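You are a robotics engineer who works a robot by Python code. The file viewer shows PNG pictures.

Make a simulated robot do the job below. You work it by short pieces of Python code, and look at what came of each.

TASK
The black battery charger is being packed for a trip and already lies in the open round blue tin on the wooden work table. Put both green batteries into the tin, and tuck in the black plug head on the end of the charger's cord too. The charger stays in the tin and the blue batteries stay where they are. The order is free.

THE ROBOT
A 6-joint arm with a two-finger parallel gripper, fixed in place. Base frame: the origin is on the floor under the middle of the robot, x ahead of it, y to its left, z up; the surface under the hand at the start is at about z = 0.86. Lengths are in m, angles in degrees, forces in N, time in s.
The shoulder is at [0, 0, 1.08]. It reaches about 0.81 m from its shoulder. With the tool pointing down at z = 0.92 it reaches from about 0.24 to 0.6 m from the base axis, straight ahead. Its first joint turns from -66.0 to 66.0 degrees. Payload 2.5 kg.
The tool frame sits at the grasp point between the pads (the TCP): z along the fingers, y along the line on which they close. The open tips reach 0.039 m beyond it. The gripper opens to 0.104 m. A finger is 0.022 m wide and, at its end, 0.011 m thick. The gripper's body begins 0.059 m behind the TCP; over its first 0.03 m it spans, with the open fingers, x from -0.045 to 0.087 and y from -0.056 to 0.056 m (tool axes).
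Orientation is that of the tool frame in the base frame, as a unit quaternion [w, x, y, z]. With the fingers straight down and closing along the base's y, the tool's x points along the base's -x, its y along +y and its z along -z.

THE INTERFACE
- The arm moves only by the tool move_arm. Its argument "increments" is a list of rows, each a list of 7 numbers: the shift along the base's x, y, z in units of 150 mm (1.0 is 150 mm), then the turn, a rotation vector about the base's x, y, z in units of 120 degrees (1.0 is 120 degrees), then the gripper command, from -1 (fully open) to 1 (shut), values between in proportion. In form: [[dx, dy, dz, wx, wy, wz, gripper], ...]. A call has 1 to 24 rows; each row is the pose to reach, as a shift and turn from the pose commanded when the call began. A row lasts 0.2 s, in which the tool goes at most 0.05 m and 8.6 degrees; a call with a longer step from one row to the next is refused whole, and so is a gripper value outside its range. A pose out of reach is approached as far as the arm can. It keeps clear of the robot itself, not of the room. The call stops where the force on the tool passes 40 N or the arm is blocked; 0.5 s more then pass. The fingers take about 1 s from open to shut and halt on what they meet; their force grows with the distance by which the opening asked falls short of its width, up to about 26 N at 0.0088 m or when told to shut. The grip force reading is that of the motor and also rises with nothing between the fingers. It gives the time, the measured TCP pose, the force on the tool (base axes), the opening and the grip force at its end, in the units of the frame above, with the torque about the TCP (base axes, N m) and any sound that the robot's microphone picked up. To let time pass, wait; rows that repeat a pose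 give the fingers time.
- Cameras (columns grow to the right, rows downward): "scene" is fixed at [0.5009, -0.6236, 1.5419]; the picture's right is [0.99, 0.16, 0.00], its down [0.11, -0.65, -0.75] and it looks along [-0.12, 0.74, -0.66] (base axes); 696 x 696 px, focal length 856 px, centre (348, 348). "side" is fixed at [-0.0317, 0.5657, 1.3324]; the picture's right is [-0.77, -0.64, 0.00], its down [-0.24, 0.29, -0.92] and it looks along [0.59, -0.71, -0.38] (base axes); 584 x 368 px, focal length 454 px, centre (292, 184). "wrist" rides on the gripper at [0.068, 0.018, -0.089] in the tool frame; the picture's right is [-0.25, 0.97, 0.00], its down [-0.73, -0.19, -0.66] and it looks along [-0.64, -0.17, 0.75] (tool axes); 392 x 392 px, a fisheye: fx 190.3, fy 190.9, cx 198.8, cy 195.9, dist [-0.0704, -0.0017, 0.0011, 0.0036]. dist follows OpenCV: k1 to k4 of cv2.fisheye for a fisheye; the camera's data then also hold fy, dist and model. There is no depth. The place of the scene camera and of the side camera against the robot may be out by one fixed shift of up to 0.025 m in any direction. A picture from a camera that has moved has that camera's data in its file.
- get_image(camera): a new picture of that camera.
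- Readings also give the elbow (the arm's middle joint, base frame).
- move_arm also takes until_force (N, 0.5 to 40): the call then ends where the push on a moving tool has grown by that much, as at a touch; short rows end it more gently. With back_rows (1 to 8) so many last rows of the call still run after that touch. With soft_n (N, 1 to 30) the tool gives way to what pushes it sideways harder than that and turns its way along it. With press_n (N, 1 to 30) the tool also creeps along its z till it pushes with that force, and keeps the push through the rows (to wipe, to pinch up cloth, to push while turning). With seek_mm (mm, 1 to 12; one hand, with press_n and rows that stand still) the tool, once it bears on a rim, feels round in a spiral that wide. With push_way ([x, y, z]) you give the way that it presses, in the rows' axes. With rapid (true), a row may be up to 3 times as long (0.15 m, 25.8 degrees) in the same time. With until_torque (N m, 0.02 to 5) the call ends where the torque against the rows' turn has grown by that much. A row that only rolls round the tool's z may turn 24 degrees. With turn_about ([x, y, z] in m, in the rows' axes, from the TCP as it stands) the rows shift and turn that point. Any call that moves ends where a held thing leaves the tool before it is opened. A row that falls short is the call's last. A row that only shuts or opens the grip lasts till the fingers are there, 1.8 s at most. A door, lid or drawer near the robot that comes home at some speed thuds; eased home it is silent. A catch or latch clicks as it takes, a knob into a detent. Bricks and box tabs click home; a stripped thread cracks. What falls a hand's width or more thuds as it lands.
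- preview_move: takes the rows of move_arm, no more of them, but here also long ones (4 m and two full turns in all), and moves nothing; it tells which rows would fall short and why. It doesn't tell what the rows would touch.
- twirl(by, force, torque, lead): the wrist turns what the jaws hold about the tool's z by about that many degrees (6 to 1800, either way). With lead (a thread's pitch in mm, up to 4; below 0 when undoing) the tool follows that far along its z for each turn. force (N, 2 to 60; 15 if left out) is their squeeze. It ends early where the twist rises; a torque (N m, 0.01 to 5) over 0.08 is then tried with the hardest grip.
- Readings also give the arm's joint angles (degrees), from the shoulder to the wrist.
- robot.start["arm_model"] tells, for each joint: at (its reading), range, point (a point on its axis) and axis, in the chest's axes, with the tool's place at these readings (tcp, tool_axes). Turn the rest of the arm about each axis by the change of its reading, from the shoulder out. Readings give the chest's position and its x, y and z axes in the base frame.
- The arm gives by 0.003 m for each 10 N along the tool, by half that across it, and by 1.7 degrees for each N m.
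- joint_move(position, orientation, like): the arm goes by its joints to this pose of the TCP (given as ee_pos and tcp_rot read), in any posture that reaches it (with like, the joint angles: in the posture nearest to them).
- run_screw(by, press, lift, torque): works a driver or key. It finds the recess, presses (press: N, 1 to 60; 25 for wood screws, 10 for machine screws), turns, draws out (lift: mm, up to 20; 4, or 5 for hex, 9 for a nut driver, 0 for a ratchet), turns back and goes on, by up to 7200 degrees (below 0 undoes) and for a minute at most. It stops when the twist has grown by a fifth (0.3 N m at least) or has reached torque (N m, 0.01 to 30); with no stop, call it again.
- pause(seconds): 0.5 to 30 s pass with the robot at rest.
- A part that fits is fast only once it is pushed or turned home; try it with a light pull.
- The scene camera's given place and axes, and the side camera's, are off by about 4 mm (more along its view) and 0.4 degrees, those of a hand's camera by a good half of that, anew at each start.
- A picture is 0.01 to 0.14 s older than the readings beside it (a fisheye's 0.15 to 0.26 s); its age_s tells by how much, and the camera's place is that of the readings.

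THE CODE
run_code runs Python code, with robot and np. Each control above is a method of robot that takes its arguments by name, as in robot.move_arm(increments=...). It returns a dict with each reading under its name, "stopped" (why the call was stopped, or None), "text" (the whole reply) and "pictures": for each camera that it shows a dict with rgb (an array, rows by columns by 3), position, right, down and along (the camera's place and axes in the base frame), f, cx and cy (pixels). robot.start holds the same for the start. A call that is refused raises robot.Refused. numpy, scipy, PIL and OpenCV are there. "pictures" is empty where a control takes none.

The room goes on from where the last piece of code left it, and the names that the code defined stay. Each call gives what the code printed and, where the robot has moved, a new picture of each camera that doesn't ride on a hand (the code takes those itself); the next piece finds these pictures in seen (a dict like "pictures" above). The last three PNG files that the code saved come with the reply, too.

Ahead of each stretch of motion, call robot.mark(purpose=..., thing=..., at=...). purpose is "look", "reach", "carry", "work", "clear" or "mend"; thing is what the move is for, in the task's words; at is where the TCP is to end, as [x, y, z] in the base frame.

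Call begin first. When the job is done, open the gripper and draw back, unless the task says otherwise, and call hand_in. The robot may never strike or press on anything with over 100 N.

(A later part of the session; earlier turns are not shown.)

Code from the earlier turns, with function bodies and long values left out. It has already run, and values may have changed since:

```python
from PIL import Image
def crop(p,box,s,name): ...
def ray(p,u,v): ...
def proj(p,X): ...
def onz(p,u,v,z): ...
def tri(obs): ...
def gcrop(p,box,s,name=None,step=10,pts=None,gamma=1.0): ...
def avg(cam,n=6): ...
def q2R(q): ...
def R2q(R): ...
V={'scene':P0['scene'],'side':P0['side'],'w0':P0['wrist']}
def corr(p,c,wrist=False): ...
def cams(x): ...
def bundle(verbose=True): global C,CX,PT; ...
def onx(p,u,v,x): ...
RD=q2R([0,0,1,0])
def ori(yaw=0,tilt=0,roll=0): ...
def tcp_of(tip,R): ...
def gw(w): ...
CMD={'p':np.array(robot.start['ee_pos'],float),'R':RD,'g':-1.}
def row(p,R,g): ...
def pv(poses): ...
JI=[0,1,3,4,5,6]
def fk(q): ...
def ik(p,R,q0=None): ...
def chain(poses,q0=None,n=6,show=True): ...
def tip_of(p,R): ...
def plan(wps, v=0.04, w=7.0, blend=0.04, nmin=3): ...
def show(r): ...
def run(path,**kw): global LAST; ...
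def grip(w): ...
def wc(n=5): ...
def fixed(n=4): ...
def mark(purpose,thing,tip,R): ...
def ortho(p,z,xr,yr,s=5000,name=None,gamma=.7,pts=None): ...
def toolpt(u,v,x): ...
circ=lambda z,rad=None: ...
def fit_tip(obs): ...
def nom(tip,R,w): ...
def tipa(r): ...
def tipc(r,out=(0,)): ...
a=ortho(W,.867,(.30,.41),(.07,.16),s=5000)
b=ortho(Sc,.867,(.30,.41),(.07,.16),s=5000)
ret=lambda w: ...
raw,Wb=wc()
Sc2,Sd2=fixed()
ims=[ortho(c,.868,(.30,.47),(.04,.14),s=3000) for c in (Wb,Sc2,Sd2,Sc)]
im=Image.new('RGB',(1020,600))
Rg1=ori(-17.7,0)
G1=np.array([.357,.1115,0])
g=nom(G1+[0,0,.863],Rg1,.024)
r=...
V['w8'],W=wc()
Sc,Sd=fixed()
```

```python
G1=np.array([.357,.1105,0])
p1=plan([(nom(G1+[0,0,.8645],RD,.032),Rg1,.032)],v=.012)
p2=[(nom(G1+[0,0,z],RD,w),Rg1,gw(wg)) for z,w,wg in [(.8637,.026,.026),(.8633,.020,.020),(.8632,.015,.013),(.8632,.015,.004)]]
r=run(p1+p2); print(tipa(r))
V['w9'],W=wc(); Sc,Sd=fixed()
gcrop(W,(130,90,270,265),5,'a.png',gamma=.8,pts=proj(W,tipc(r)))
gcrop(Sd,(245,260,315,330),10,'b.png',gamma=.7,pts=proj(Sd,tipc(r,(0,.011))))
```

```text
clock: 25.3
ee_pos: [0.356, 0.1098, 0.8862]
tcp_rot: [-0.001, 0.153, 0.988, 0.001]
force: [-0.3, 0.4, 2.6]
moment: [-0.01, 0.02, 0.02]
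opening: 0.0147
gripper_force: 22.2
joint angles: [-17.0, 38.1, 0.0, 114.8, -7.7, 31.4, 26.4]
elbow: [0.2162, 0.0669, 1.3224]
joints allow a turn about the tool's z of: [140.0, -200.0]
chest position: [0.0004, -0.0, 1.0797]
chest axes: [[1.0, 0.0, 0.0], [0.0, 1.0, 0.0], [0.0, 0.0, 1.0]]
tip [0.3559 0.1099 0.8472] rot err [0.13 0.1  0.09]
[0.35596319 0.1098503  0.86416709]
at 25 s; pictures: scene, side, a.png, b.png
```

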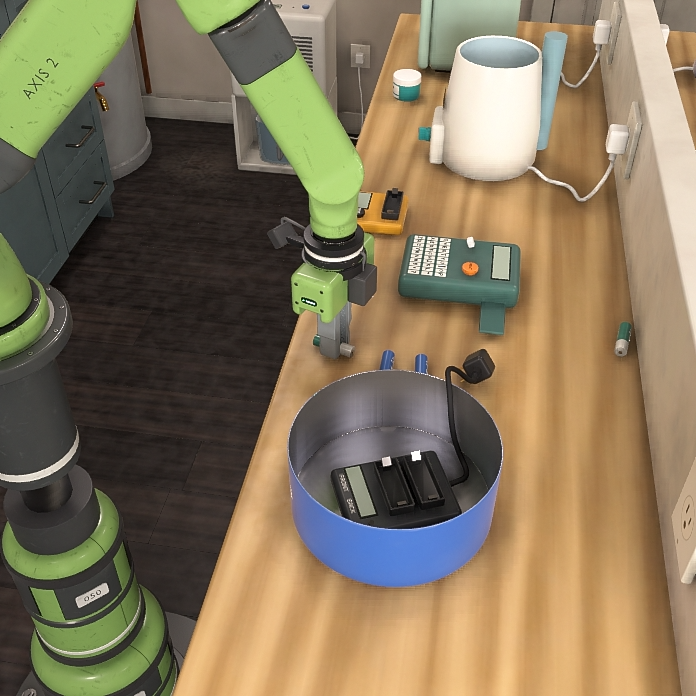

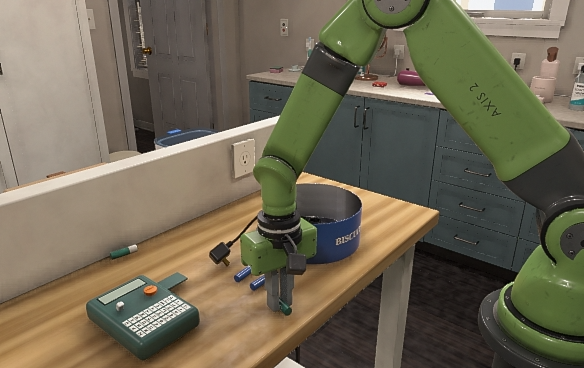

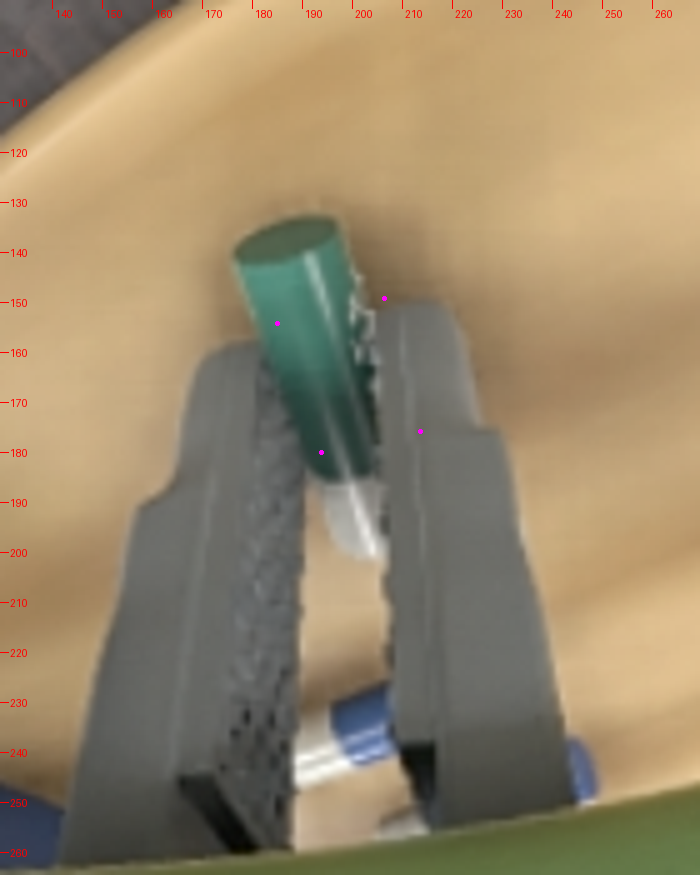

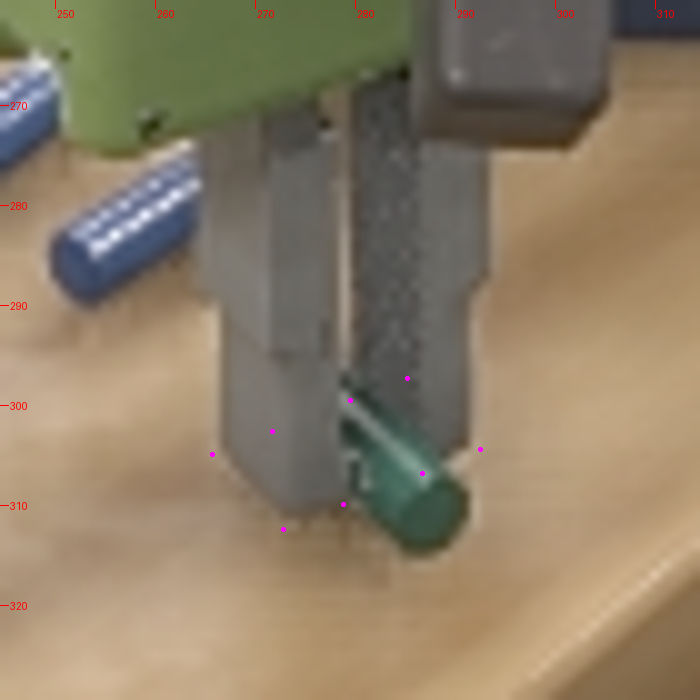

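```python
Rq=ori(24,0); D1=np.array([.4396,-.0439,0])
mark('carry','green battery',nom(D1+[0,0,.868],RD,.015),Rq)
pth=plan([(nom((.362,.10,.925),RD,.015),ori(-12,0),None),(nom((.388,.055,.975),RD,.015),ori(3,0),None),(nom(D1+[0,0,.972],RD,.015),Rq,None),(nom(D1+[0,0,.95],RD,.015),Rq,None)],v=.032,blend=.025)
print(np.array([p[0]+[0,0,ret(.015)] for p in pth]).round(3))
r=run(pth); print(tipa(r))
V['w10'],W=wc(); Sc,Sd=fixed()
ortho(W,.884,(.34,.56),(-.21,.01),s=4500,name='a.png',pts=np.r_[circ(.88),tipc(r,(0,.011))])
ortho(W,.944,(.34,.56),(-.21,.01),s=4500,name='b.png',pts=np.r_[circ(.88),tipc(r,(0,.011))])
```

```text
[[ 0.358  0.109  0.875]
 [ 0.36   0.105  0.897]
 [ 0.364  0.096  0.925]
 [ 0.374  0.08   0.947]
 [ 0.385  0.061  0.966]
 [ 0.397  0.037  0.974]
 [ 0.411  0.01   0.974]
 [ 0.425 -0.016  0.973]
 [ 0.437 -0.039  0.971]
 [ 0.44  -0.044  0.959]
 [ 0.44  -0.044  0.95 ]]
clock: 28.0
ee_pos: [0.4388, -0.0451, 0.9706]
tcp_rot: [-0.002, -0.208, 0.978, 0.001]
force: [-0.5, 0.6, -0.4]
moment: [0.03, 0.0, 0.01]
opening: 0.0147
gripper_force: 22.8
joint angles: [5.9, 36.2, 0.0, 93.3, -15.8, 59.3, -45.8]
elbow: [0.2185, -0.0221, 1.3304]
joints allow a turn about the tool's z of: [210.0, -120.0]
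chest position: [0.0004, -0.0, 1.0797]
chest axes: [[1.0, 0.0, 0.0], [0.0, 1.0, 0.0], [0.0, 0.0, 1.0]]
tip [ 0.4386 -0.0451  0.9316] rot err [0.06 0.25 0.01]
[ 0.43870462 -0.04507523  0.94856722]
at 28 s; pictures: scene, side, a.png, b.png
```

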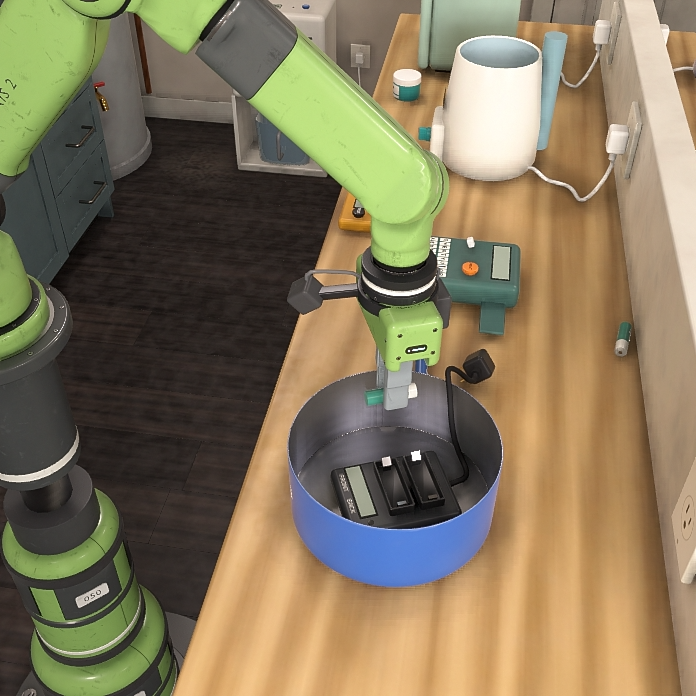

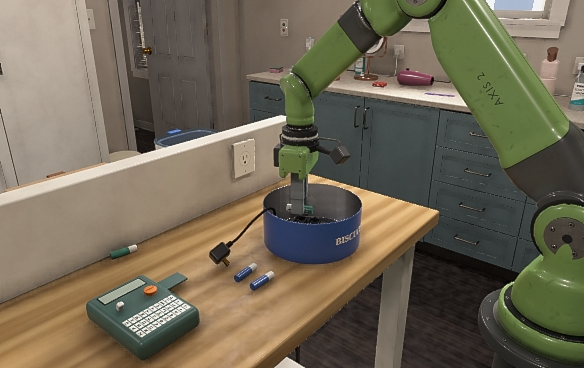

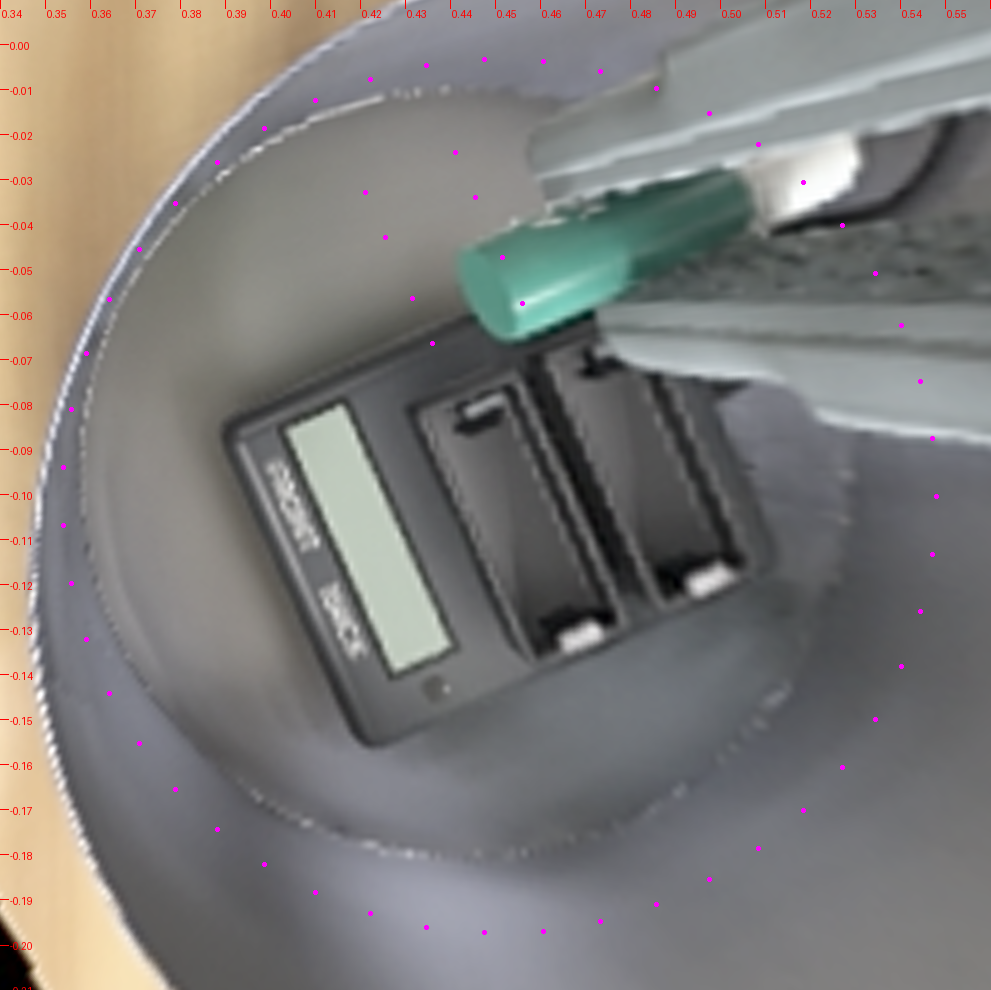

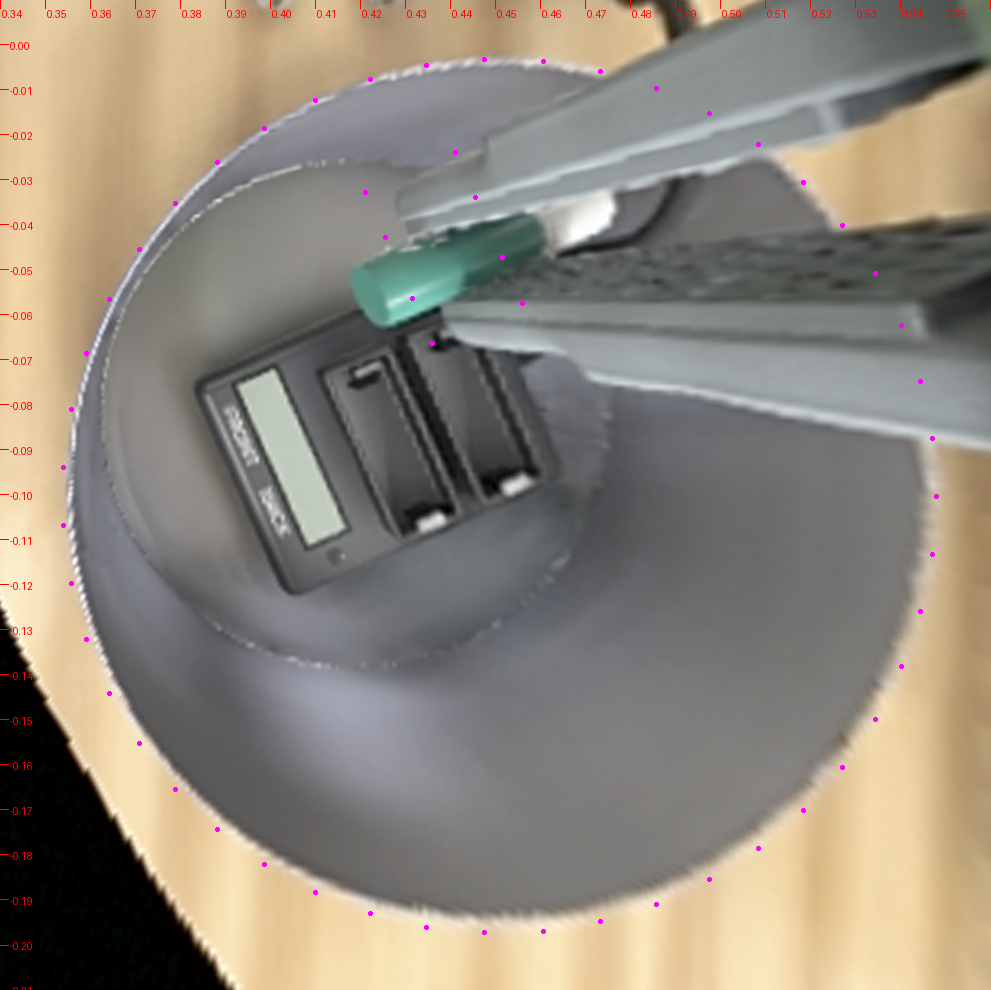

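```python
D1=np.array([.4810,-.1606,0])
mark('carry','green battery',nom(D1+[0,0,.868],RD,.015),Rq)
r=run(plan([(nom(D1+[-.001,.002,.925],RD,.015),Rq,None),(nom(D1+[0,0,.895],RD,.015),Rq,None)],v=.028,blend=.02)); print(tipa(r))
V['w11'],W=wc()
ortho(W,.880,(.38,.56),(-.22,-.08),s=5500,name='a.png',pts=np.r_[circ(.88),tipc(r,(0,.011))])
ortho(W,.862,(.38,.56),(-.22,-.08),s=5500,name='b.png',pts=np.r_[circ(.88),tipc(r,(0,.0145))])
```

```text
clock: 29.9
ee_pos: [0.4802, -0.1625, 0.9164]
tcp_rot: [0.0, -0.207, 0.978, -0.001]
force: [-0.5, 0.8, 0.1]
moment: [0.03, 0.01, 0.0]
opening: 0.0147
gripper_force: 22.2
joint angles: [18.7, 51.3, 0.0, 75.5, -16.8, 62.2, -59.4]
elbow: [0.2587, -0.0886, 1.2661]
joints allow a turn about the tool's z of: [230.0, -110.0]
chest position: [0.0004, -0.0, 1.0797]
chest axes: [[1.0, 0.0, 0.0], [0.0, 1.0, 0.0], [0.0, 0.0, 1.0]]
tip [ 0.4802 -0.1626  0.8774] rot err [-0.11 -0.02 -0.1 ]
[ 0.48020913 -0.16254313  0.89436704]
at 30 s; pictures: scene, side, a.png, b.png
```

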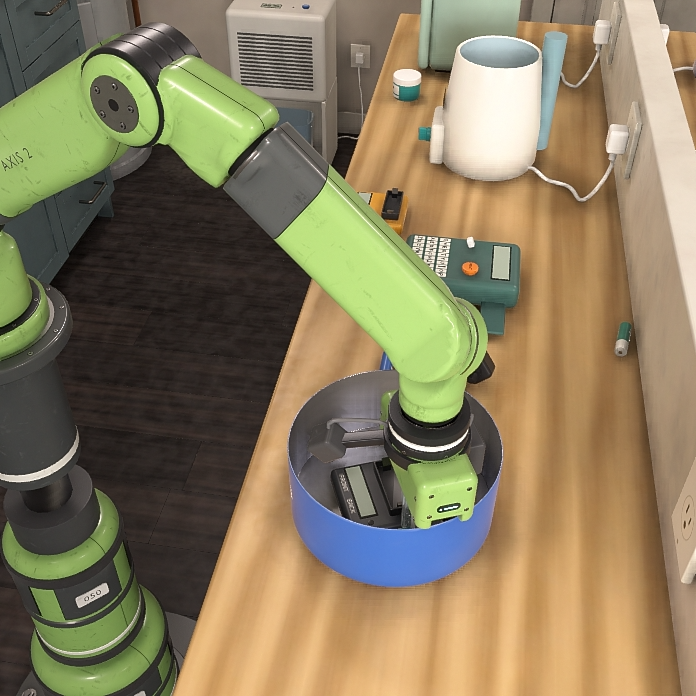

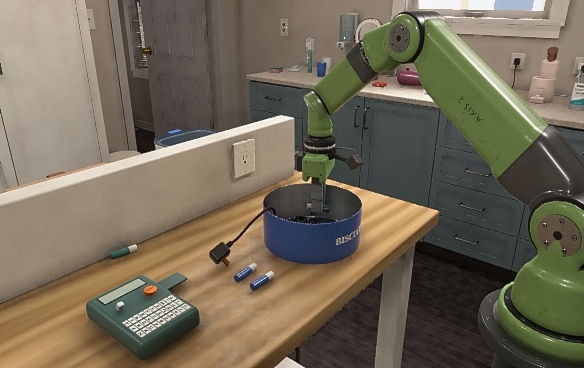

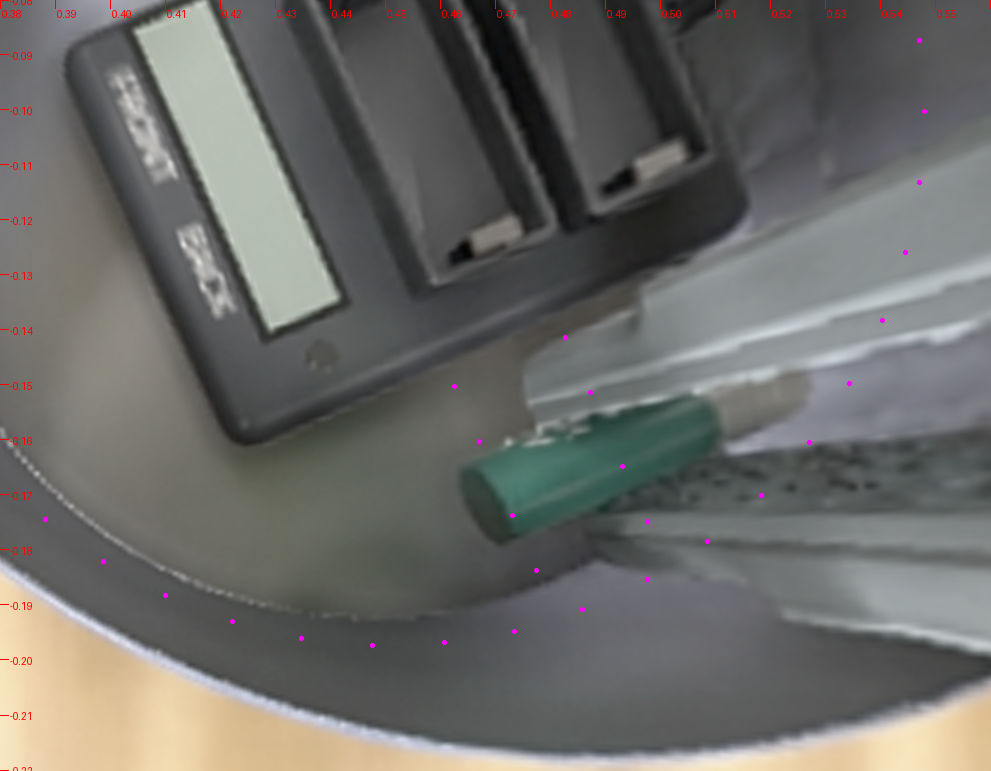

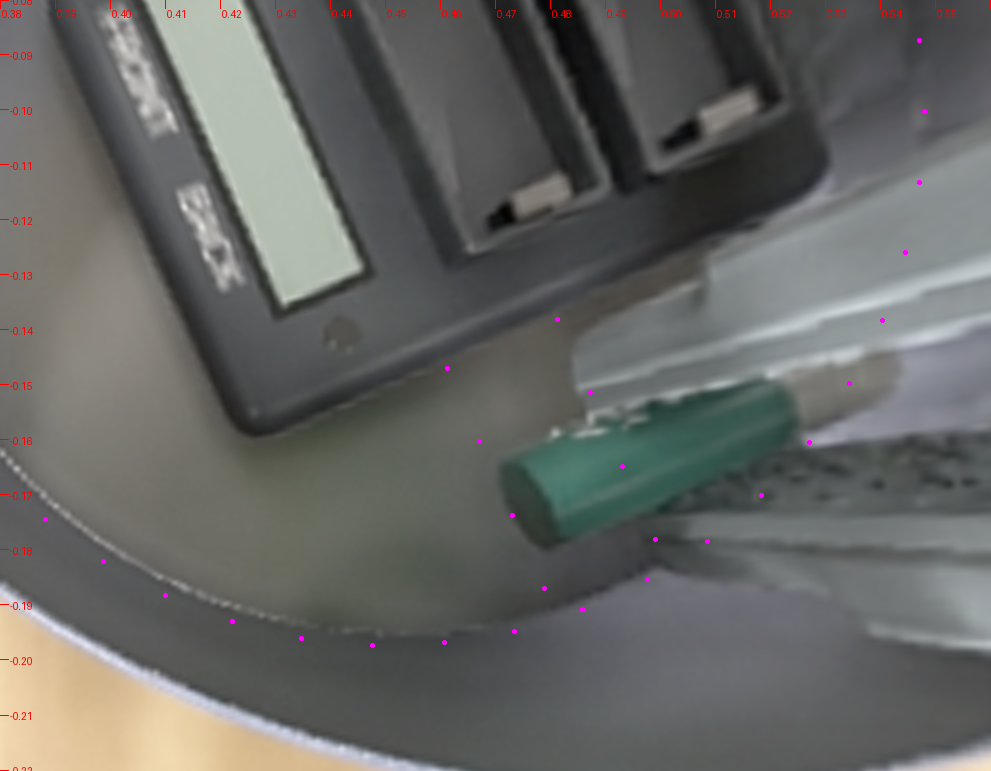

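```python
r=run(plan([(nom(D1+[0,0,.8665],RD,.015),Rq,None)],v=.005),until_force=3); print(tipa(r))
V['w12'],W=wc(); Sc,Sd=fixed()
gcrop(W,(0,0,392,392),2.5,'a.png',step=20,gamma=.7)
gcrop(Sd,(255,140,375,240),8,'b.png',gamma=.7)
```

```text
clock: 32.2
ee_pos: [0.4811, -0.16, 0.8901]
tcp_rot: [0.0, -0.207, 0.978, -0.001]
force: [1.2, -0.1, 0.1]
moment: [0.0, -0.01, 0.0]
opening: 0.0147
gripper_force: 21.9
joint angles: [18.4, 54.0, 0.0, 76.1, -15.6, 58.2, -57.9]
elbow: [0.2681, -0.0892, 1.2531]
joints allow a turn about the tool's z of: [230.0, -110.0]
chest position: [0.0004, -0.0, 1.0797]
chest axes: [[1.0, 0.0, 0.0], [0.0, 1.0, 0.0], [0.0, 0.0, 1.0]]
stopped in row 8: the force on the tool changed by as much as was asked; the commanded pose now lies on the row's line, as far along as the tool got
tip [ 0.4811 -0.1601  0.8511] rot err [0. 0. 0.]
[ 0.48110913 -0.16004313  0.86806704]
at 32 s; pictures: scene, side, a.png, b.png
```

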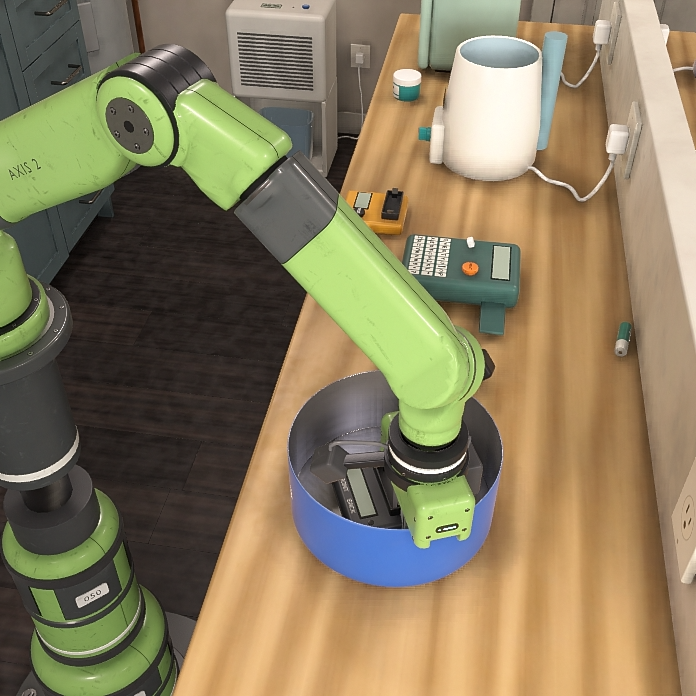

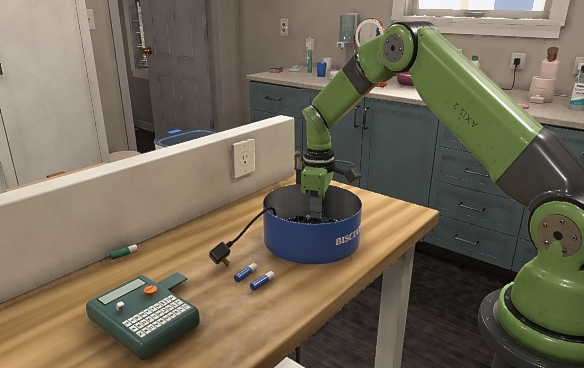

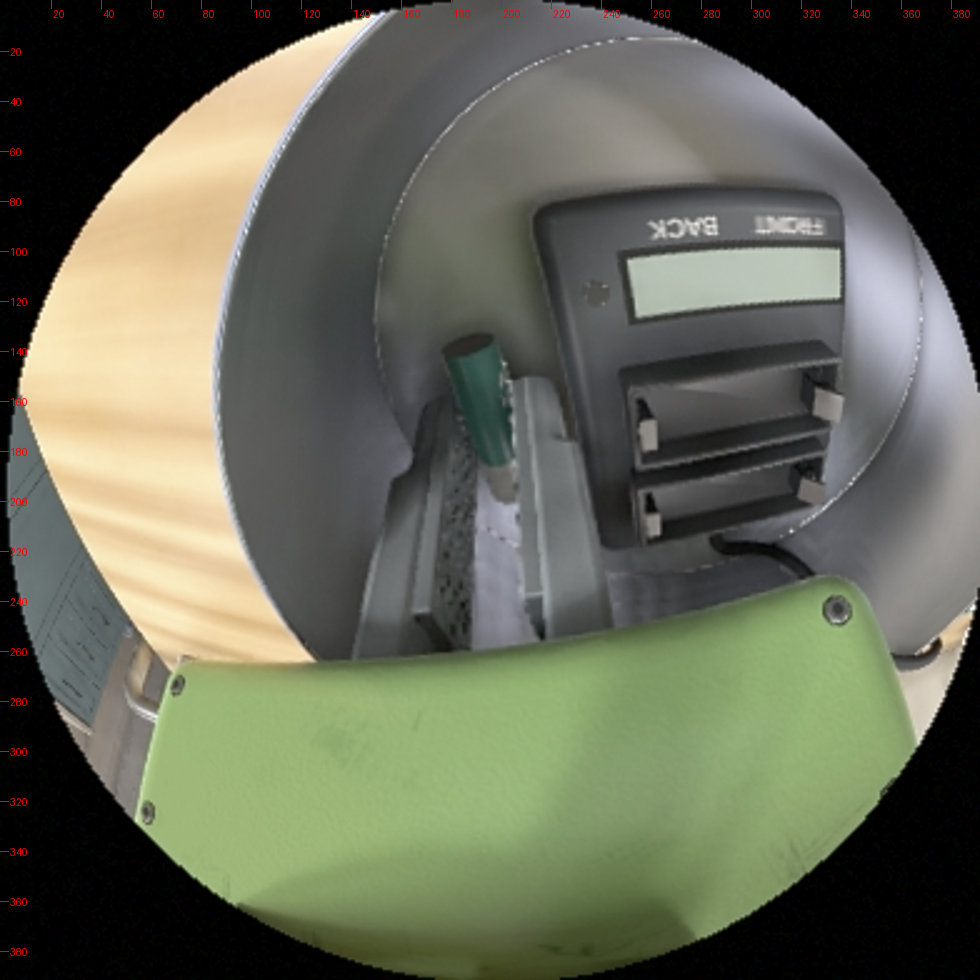

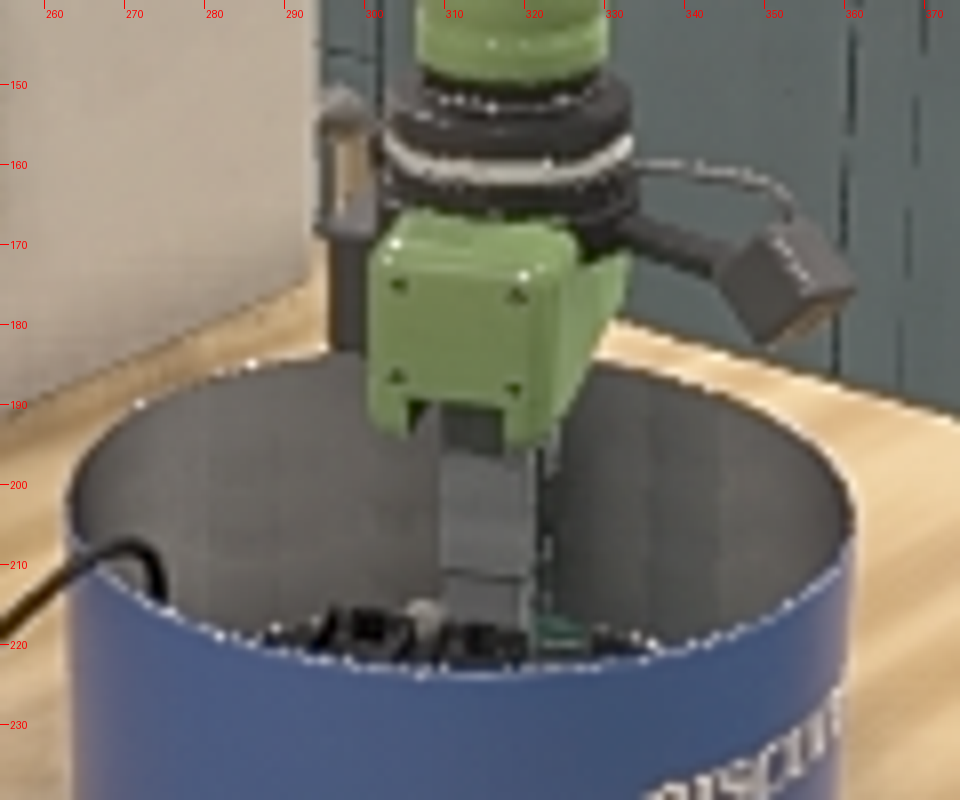

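```python
CMD.update(p=np.array([D1[0],D1[1],.8905]),R=Rq)
Rg2=ori(-3,33); g2=nom((.6953,.179,.8672),Rg2,.05)
print(pv([(tcp_of(g2,Rg2)+[-.02,0,.04],Rg2),(tcp_of(g2,Rg2),Rg2)]), ik(tcp_of(g2,Rg2),Rg2))
mark('clear','green battery',nom(D1+[0,0,.965],RD,.02),Rq)
r=grip(.020)
r=run(plan([(nom(D1+[0,0,.93],RD,.02),Rq,None),(nom(D1+[0,.012,.965],RD,.02),Rq,None)],v=.028)); print(tipa(r))
V['w13'],W=wc(1)
gcrop(W,(0,0,392,392),2.5,'a.png',step=20,gamma=.7)
mark('reach','second green battery',g2,Rg2)
Rm=ori(5,24)
pb=plan([(nom((.59,.05,.985),Rm,.06),Rm,.07),(nom((.655,.172,.935),Rg2,.07),Rg2,.07),(nom((.680,.179,.897),Rg2,.07),Rg2,.07)],v=.04)
o=chain([(CMD['p'],CMD['R'])]+[(tcp_of(t,R),R) for t,R,g in pb],q0=np.array(r['joint angles'])[JI],n=1)
if o[:,-1].max()<1 and not r['stopped']:
    r=run(pb); print(tipa(r))
V['w14'],W=wc(); Sc,Sd=fixed()
gcrop(W,(0,0,392,392),2.5,'b.png',step=20,gamma=.8)
ortho(W,.8678,(.64,.73),(.125,.235),s=8000,name='c.png',pts=[PT['g2p'],PT['g2m']])
```

```text
every row is in reach (array([-18.16811623,  78.84551479,  27.69510623, -29.92443596,  50.64064171,  16.89254843]), np.float64(4.0425648303029e-13))
clock: 33.0
ee_pos: [0.4821, -0.1612, 0.8908]
tcp_rot: [0.0, -0.207, 0.978, -0.001]
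force: [-0.5, -0.2, -0.2]
mean force: [-0.03, 0.75, 0.42]
moment: [0.0, -0.03, -0.03]
opening: 0.0197
gripper_force: 0.1
joint angles: [18.5, 54.0, 0.0, 76.1, -15.6, 58.2, -57.9]
elbow: [0.2657, -0.0879, 1.2518]
joints allow a turn about the tool's z of: [230.0, -110.0]
chest position: [0.0004, -0.0, 1.0797]
chest axes: [[1.0, 0.0, 0.0], [0.0, 1.0, 0.0], [0.0, 0.0, 1.0]]
tip [ 0.4821 -0.1613  0.8518] rot err [-0.11 -0.02 -0.1 ]
clock: 34.5
ee_pos: [0.4824, -0.1493, 0.9879]
tcp_rot: [0.001, -0.207, 0.978, 0.0]
force: [-0.2, 0.5, 0.0]
moment: [0.01, -0.01, 0.0]
opening: 0.0197
gripper_force: 0.0
joint angles: [17.3, 44.7, 0.0, 72.4, -20.7, 74.0, -61.9]
elbow: [0.2401, -0.0776, 1.2944]
joints allow a turn about the tool's z of: [230.0, -110.0]
chest position: [0.0004, -0.0, 1.0797]
chest axes: [[1.0, 0.0, 0.0], [0.0, 1.0, 0.0], [0.0, 0.0, 1.0]]
tip [ 0.4825 -0.1493  0.9489] rot err [ 0.02 -0.11 -0.1 ]
[ 0.48244498 -0.14929048  0.96491705]
[[ 16.  44.  74. -19.  72. -59.   0.]
 [ 13.  43.  75. -16.  68. -54.   0.]
 [ 10.  42.  76. -13.  63. -46.   0.]
 [  6.  41.  77. -11.  58. -38.   0.]
 [  2.  41.  77. -10.  53. -30.   0.]
 [ -2.  42.  76. -10.  48. -20.   0.]
 [ -6.  43.  75. -12.  44. -10.   0.]
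 [-10.  47.  72. -16.  41.   0.   0.]
 [-13.  51.  67. -22.  40.  11.   0.]
 [-17.  56.  61. -28.  40.  20.   0.]
 [-19.  61.  53. -31.  42.  24.   0.]
 [-19.  66.  46. -31.  44.  22.   0.]
 [-19.  69.  42. -30.  45.  21.   0.]]
clock: 37.5
ee_pos: [0.6616, 0.1799, 0.9214]
tcp_rot: [0.282, 0.028, 0.959, -0.007]
force: [0.2, 0.6, 0.2]
moment: [-0.01, -0.01, 0.01]
opening: 0.0699
gripper_force: 0.0
joint angles: [-18.8, 69.2, 0.0, 42.4, -30.5, 45.5, 21.7]
elbow: [0.3008, 0.1017, 1.1733]
joints allow a turn about the tool's z of: [150.0, -190.0]
chest position: [0.0004, -0.0, 1.0797]
chest axes: [[1.0, 0.0, 0.0], [0.0, 1.0, 0.0], [0.0, 0.0, 1.0]]
tip [0.6827 0.1788 0.8886] rot err [ 0.15  0.22 -0.3 ]
[0.67917641 0.17894984 0.89405439]
at 38 s; pictures: scene, side, a.png, b.png, c.png
```

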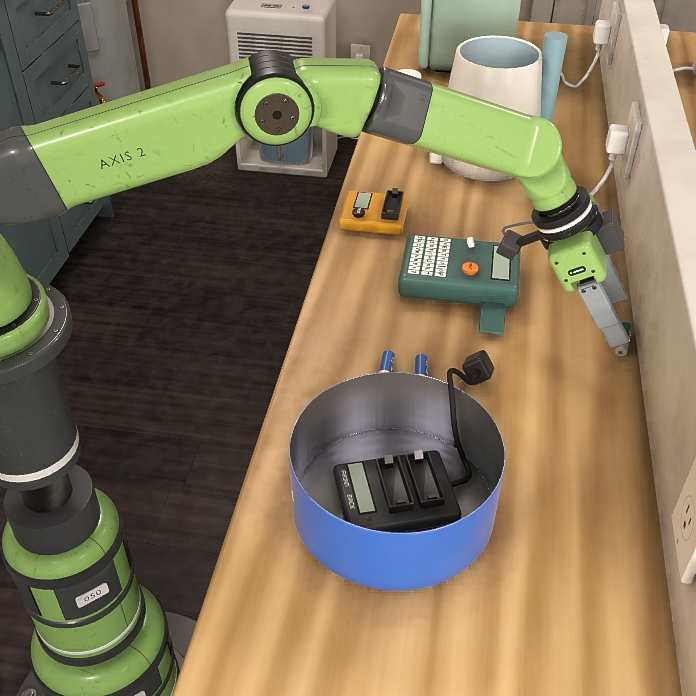

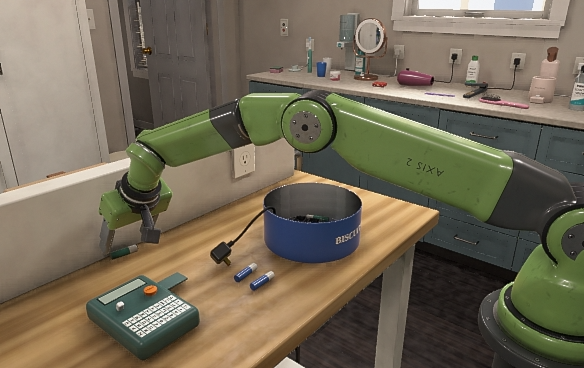

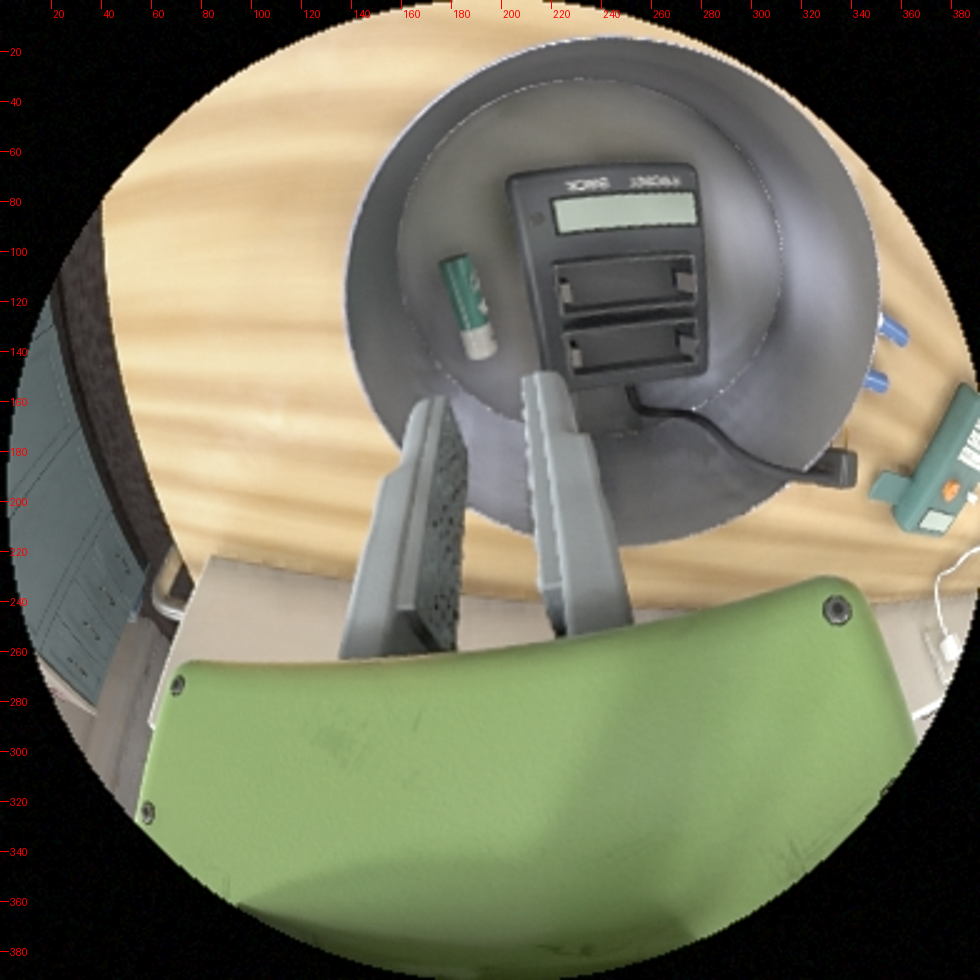

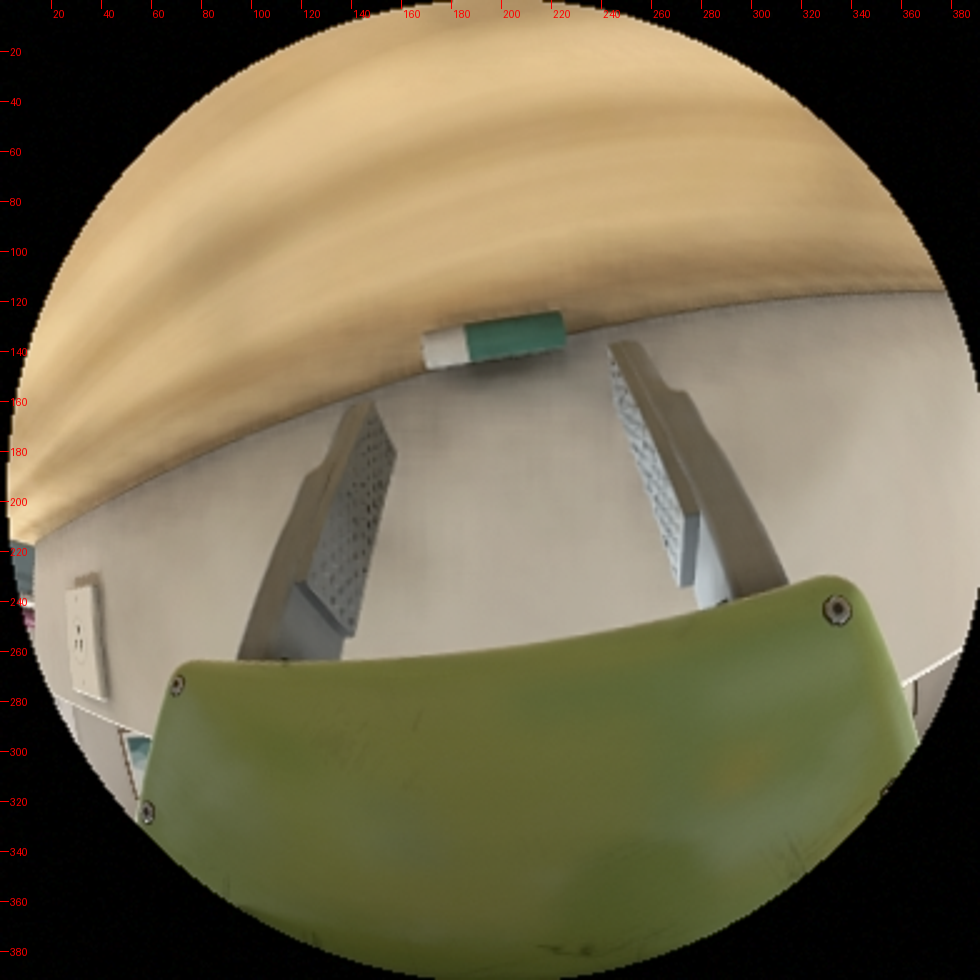

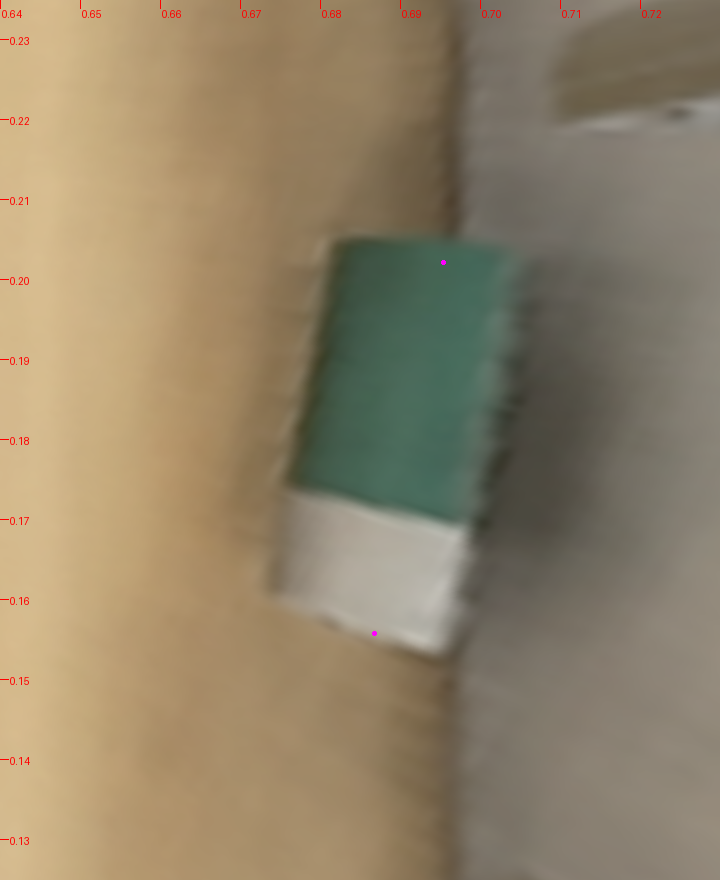

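```python
gcrop(Sc,(575,270,655,370),10,'a.png',gamma=.8,pts=proj(Sc,tipc(r,(0,.011))))
gcrop(Sd,(85,205,175,275),11,'b.png',gamma=.7,pts=proj(Sd,tipc(r,(0,.011))))
gcrop(W,(130,110,270,200),8,'c.png',gamma=.8,pts=proj(W,tipc(r)))
print(tri([(C['scene'],620.3,351),(C['side'],135.6,247),(W,169.5,139.7)]),tri([(C['scene'],625.2,326),(C['side'],111,255.3),(W,224.5,131)]))
```

```text
(array([0.68667528, 0.15583384, 0.86546575]), [0.0002, 0.0004, 0.0004]) (array([0.69550858, 0.2034075 , 0.86561368]), [0.0004, 0.0008, 0.001])
at 38 s; pictures: a.png, b.png, c.png
```

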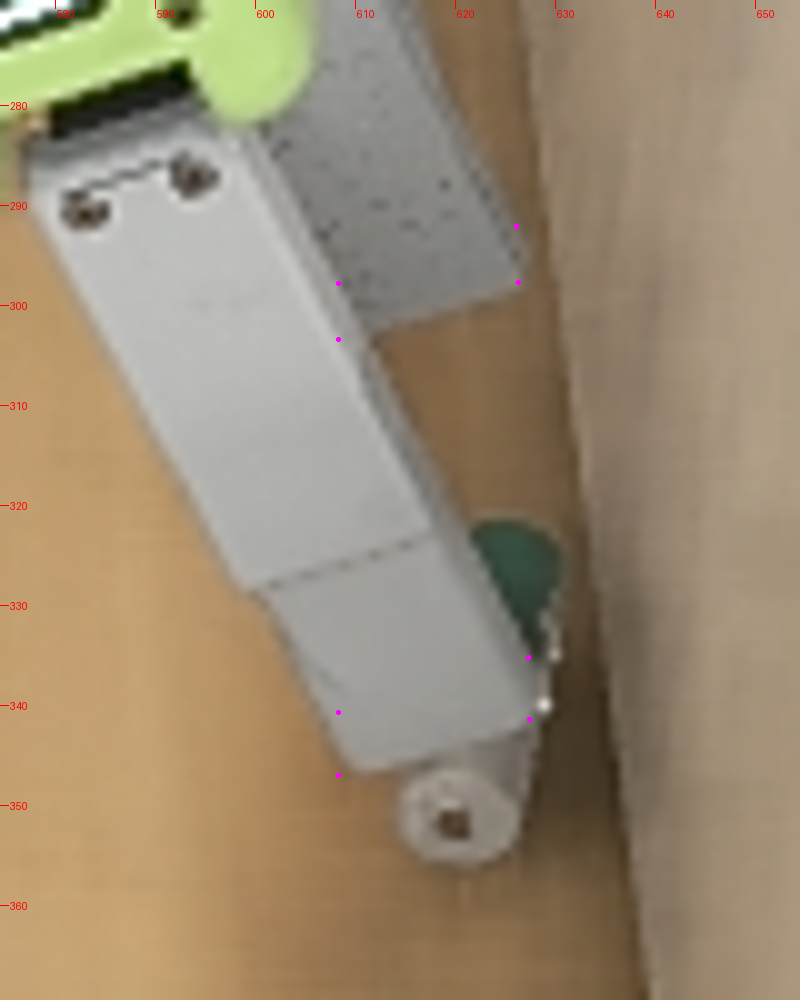

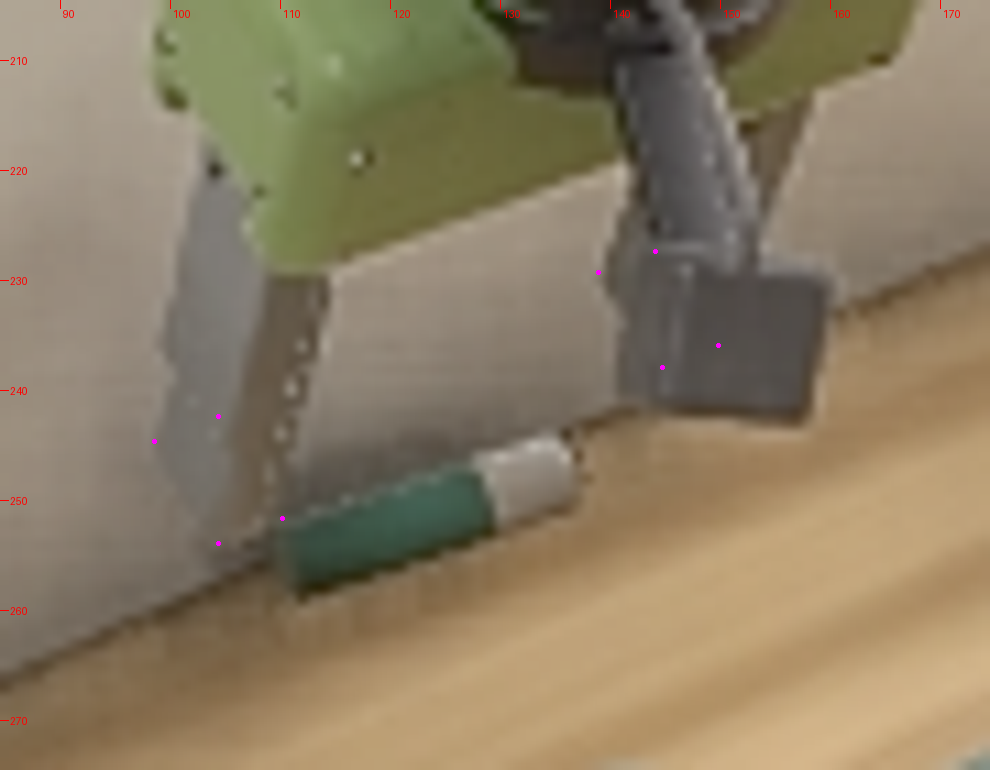

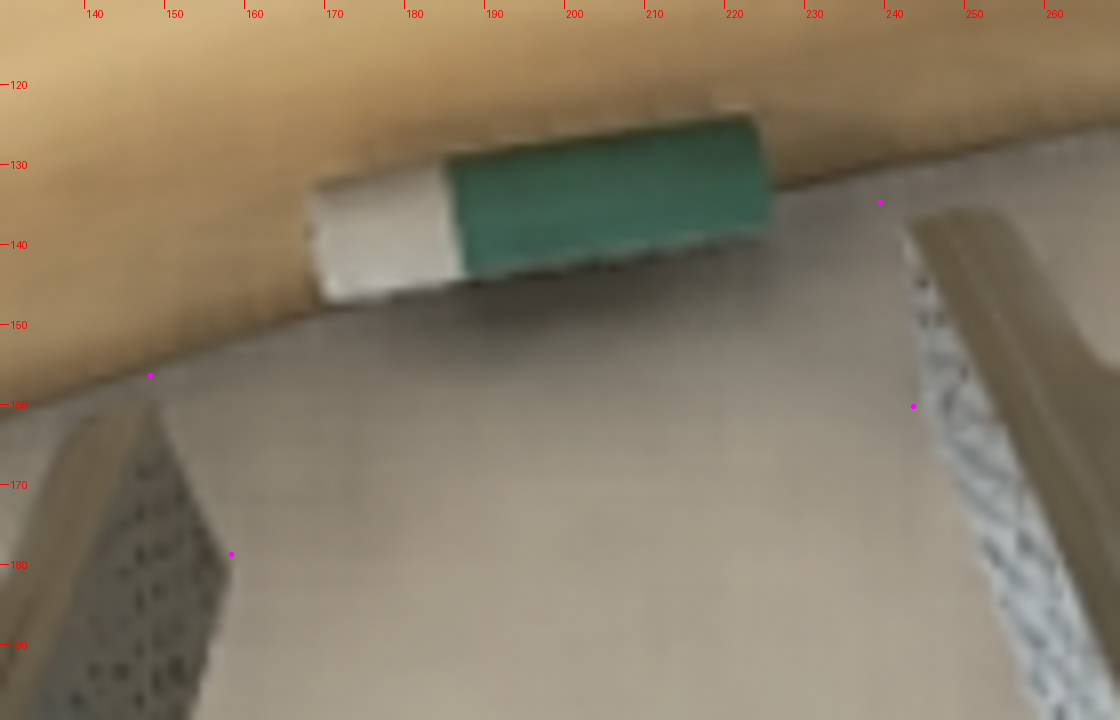

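```python
G2=np.array([.6955,.1797,.869])
p1=plan([(nom(G2+[-.001,0,.001],Rg2,.07),Rg2,None)],v=.011)
p2=[(nom(G2+[-.0005,0,.0005],Rg2,.066),Rg2,gw(.07)),(nom(G2,Rg2,.062),Rg2,gw(.064)),(nom(G2,Rg2,.058),Rg2,gw(.058))]
r=run(p1+p2); print(tipa(r),tipc(r).round(4))
V['w15'],W=wc(); Sc,Sd=fixed()
gcrop(Sc,(575,290,655,385),10,'a.png',gamma=.8,pts=proj(Sc,tipc(r,(0,.011))))
gcrop(Sd,(80,215,170,285),11,'b.png',gamma=.7,pts=proj(Sd,tipc(r,(0,.011))))
gcrop(W,(130,110,270,200),8,'c.png',gamma=.8,pts=proj(W,tipc(r)))
```

```text
clock: 39.4
ee_pos: [0.6772, 0.1811, 0.8942]
tcp_rot: [0.284, 0.022, 0.959, -0.005]
force: [-5.9, 1.0, 4.3]
moment: [0.13, -0.02, 0.22]
opening: 0.0574
gripper_force: 0.0
joint angles: [-18.2, 77.7, 0.0, 29.7, -29.5, 49.6, 17.1]
elbow: [0.3141, 0.1035, 1.1221]
joints allow a turn about the tool's z of: [150.0, -190.0]
chest position: [0.0002, -0.0, 1.0797]
chest axes: [[1.0, 0.0, 0.0002], [0.0, 1.0, 0.0], [-0.0002, 0.0, 1.0]]
tip [0.6984 0.1802 0.8615] rot err [0.17 0.   0.42]
[0.69360038 0.18043476 0.86891431] [[0.7015 0.1513 0.8748]
 [0.7041 0.2087 0.875 ]
 [0.6831 0.1522 0.8628]
 [0.6857 0.2095 0.863 ]]
at 39 s; pictures: scene, side, a.png, b.png, c.png
```

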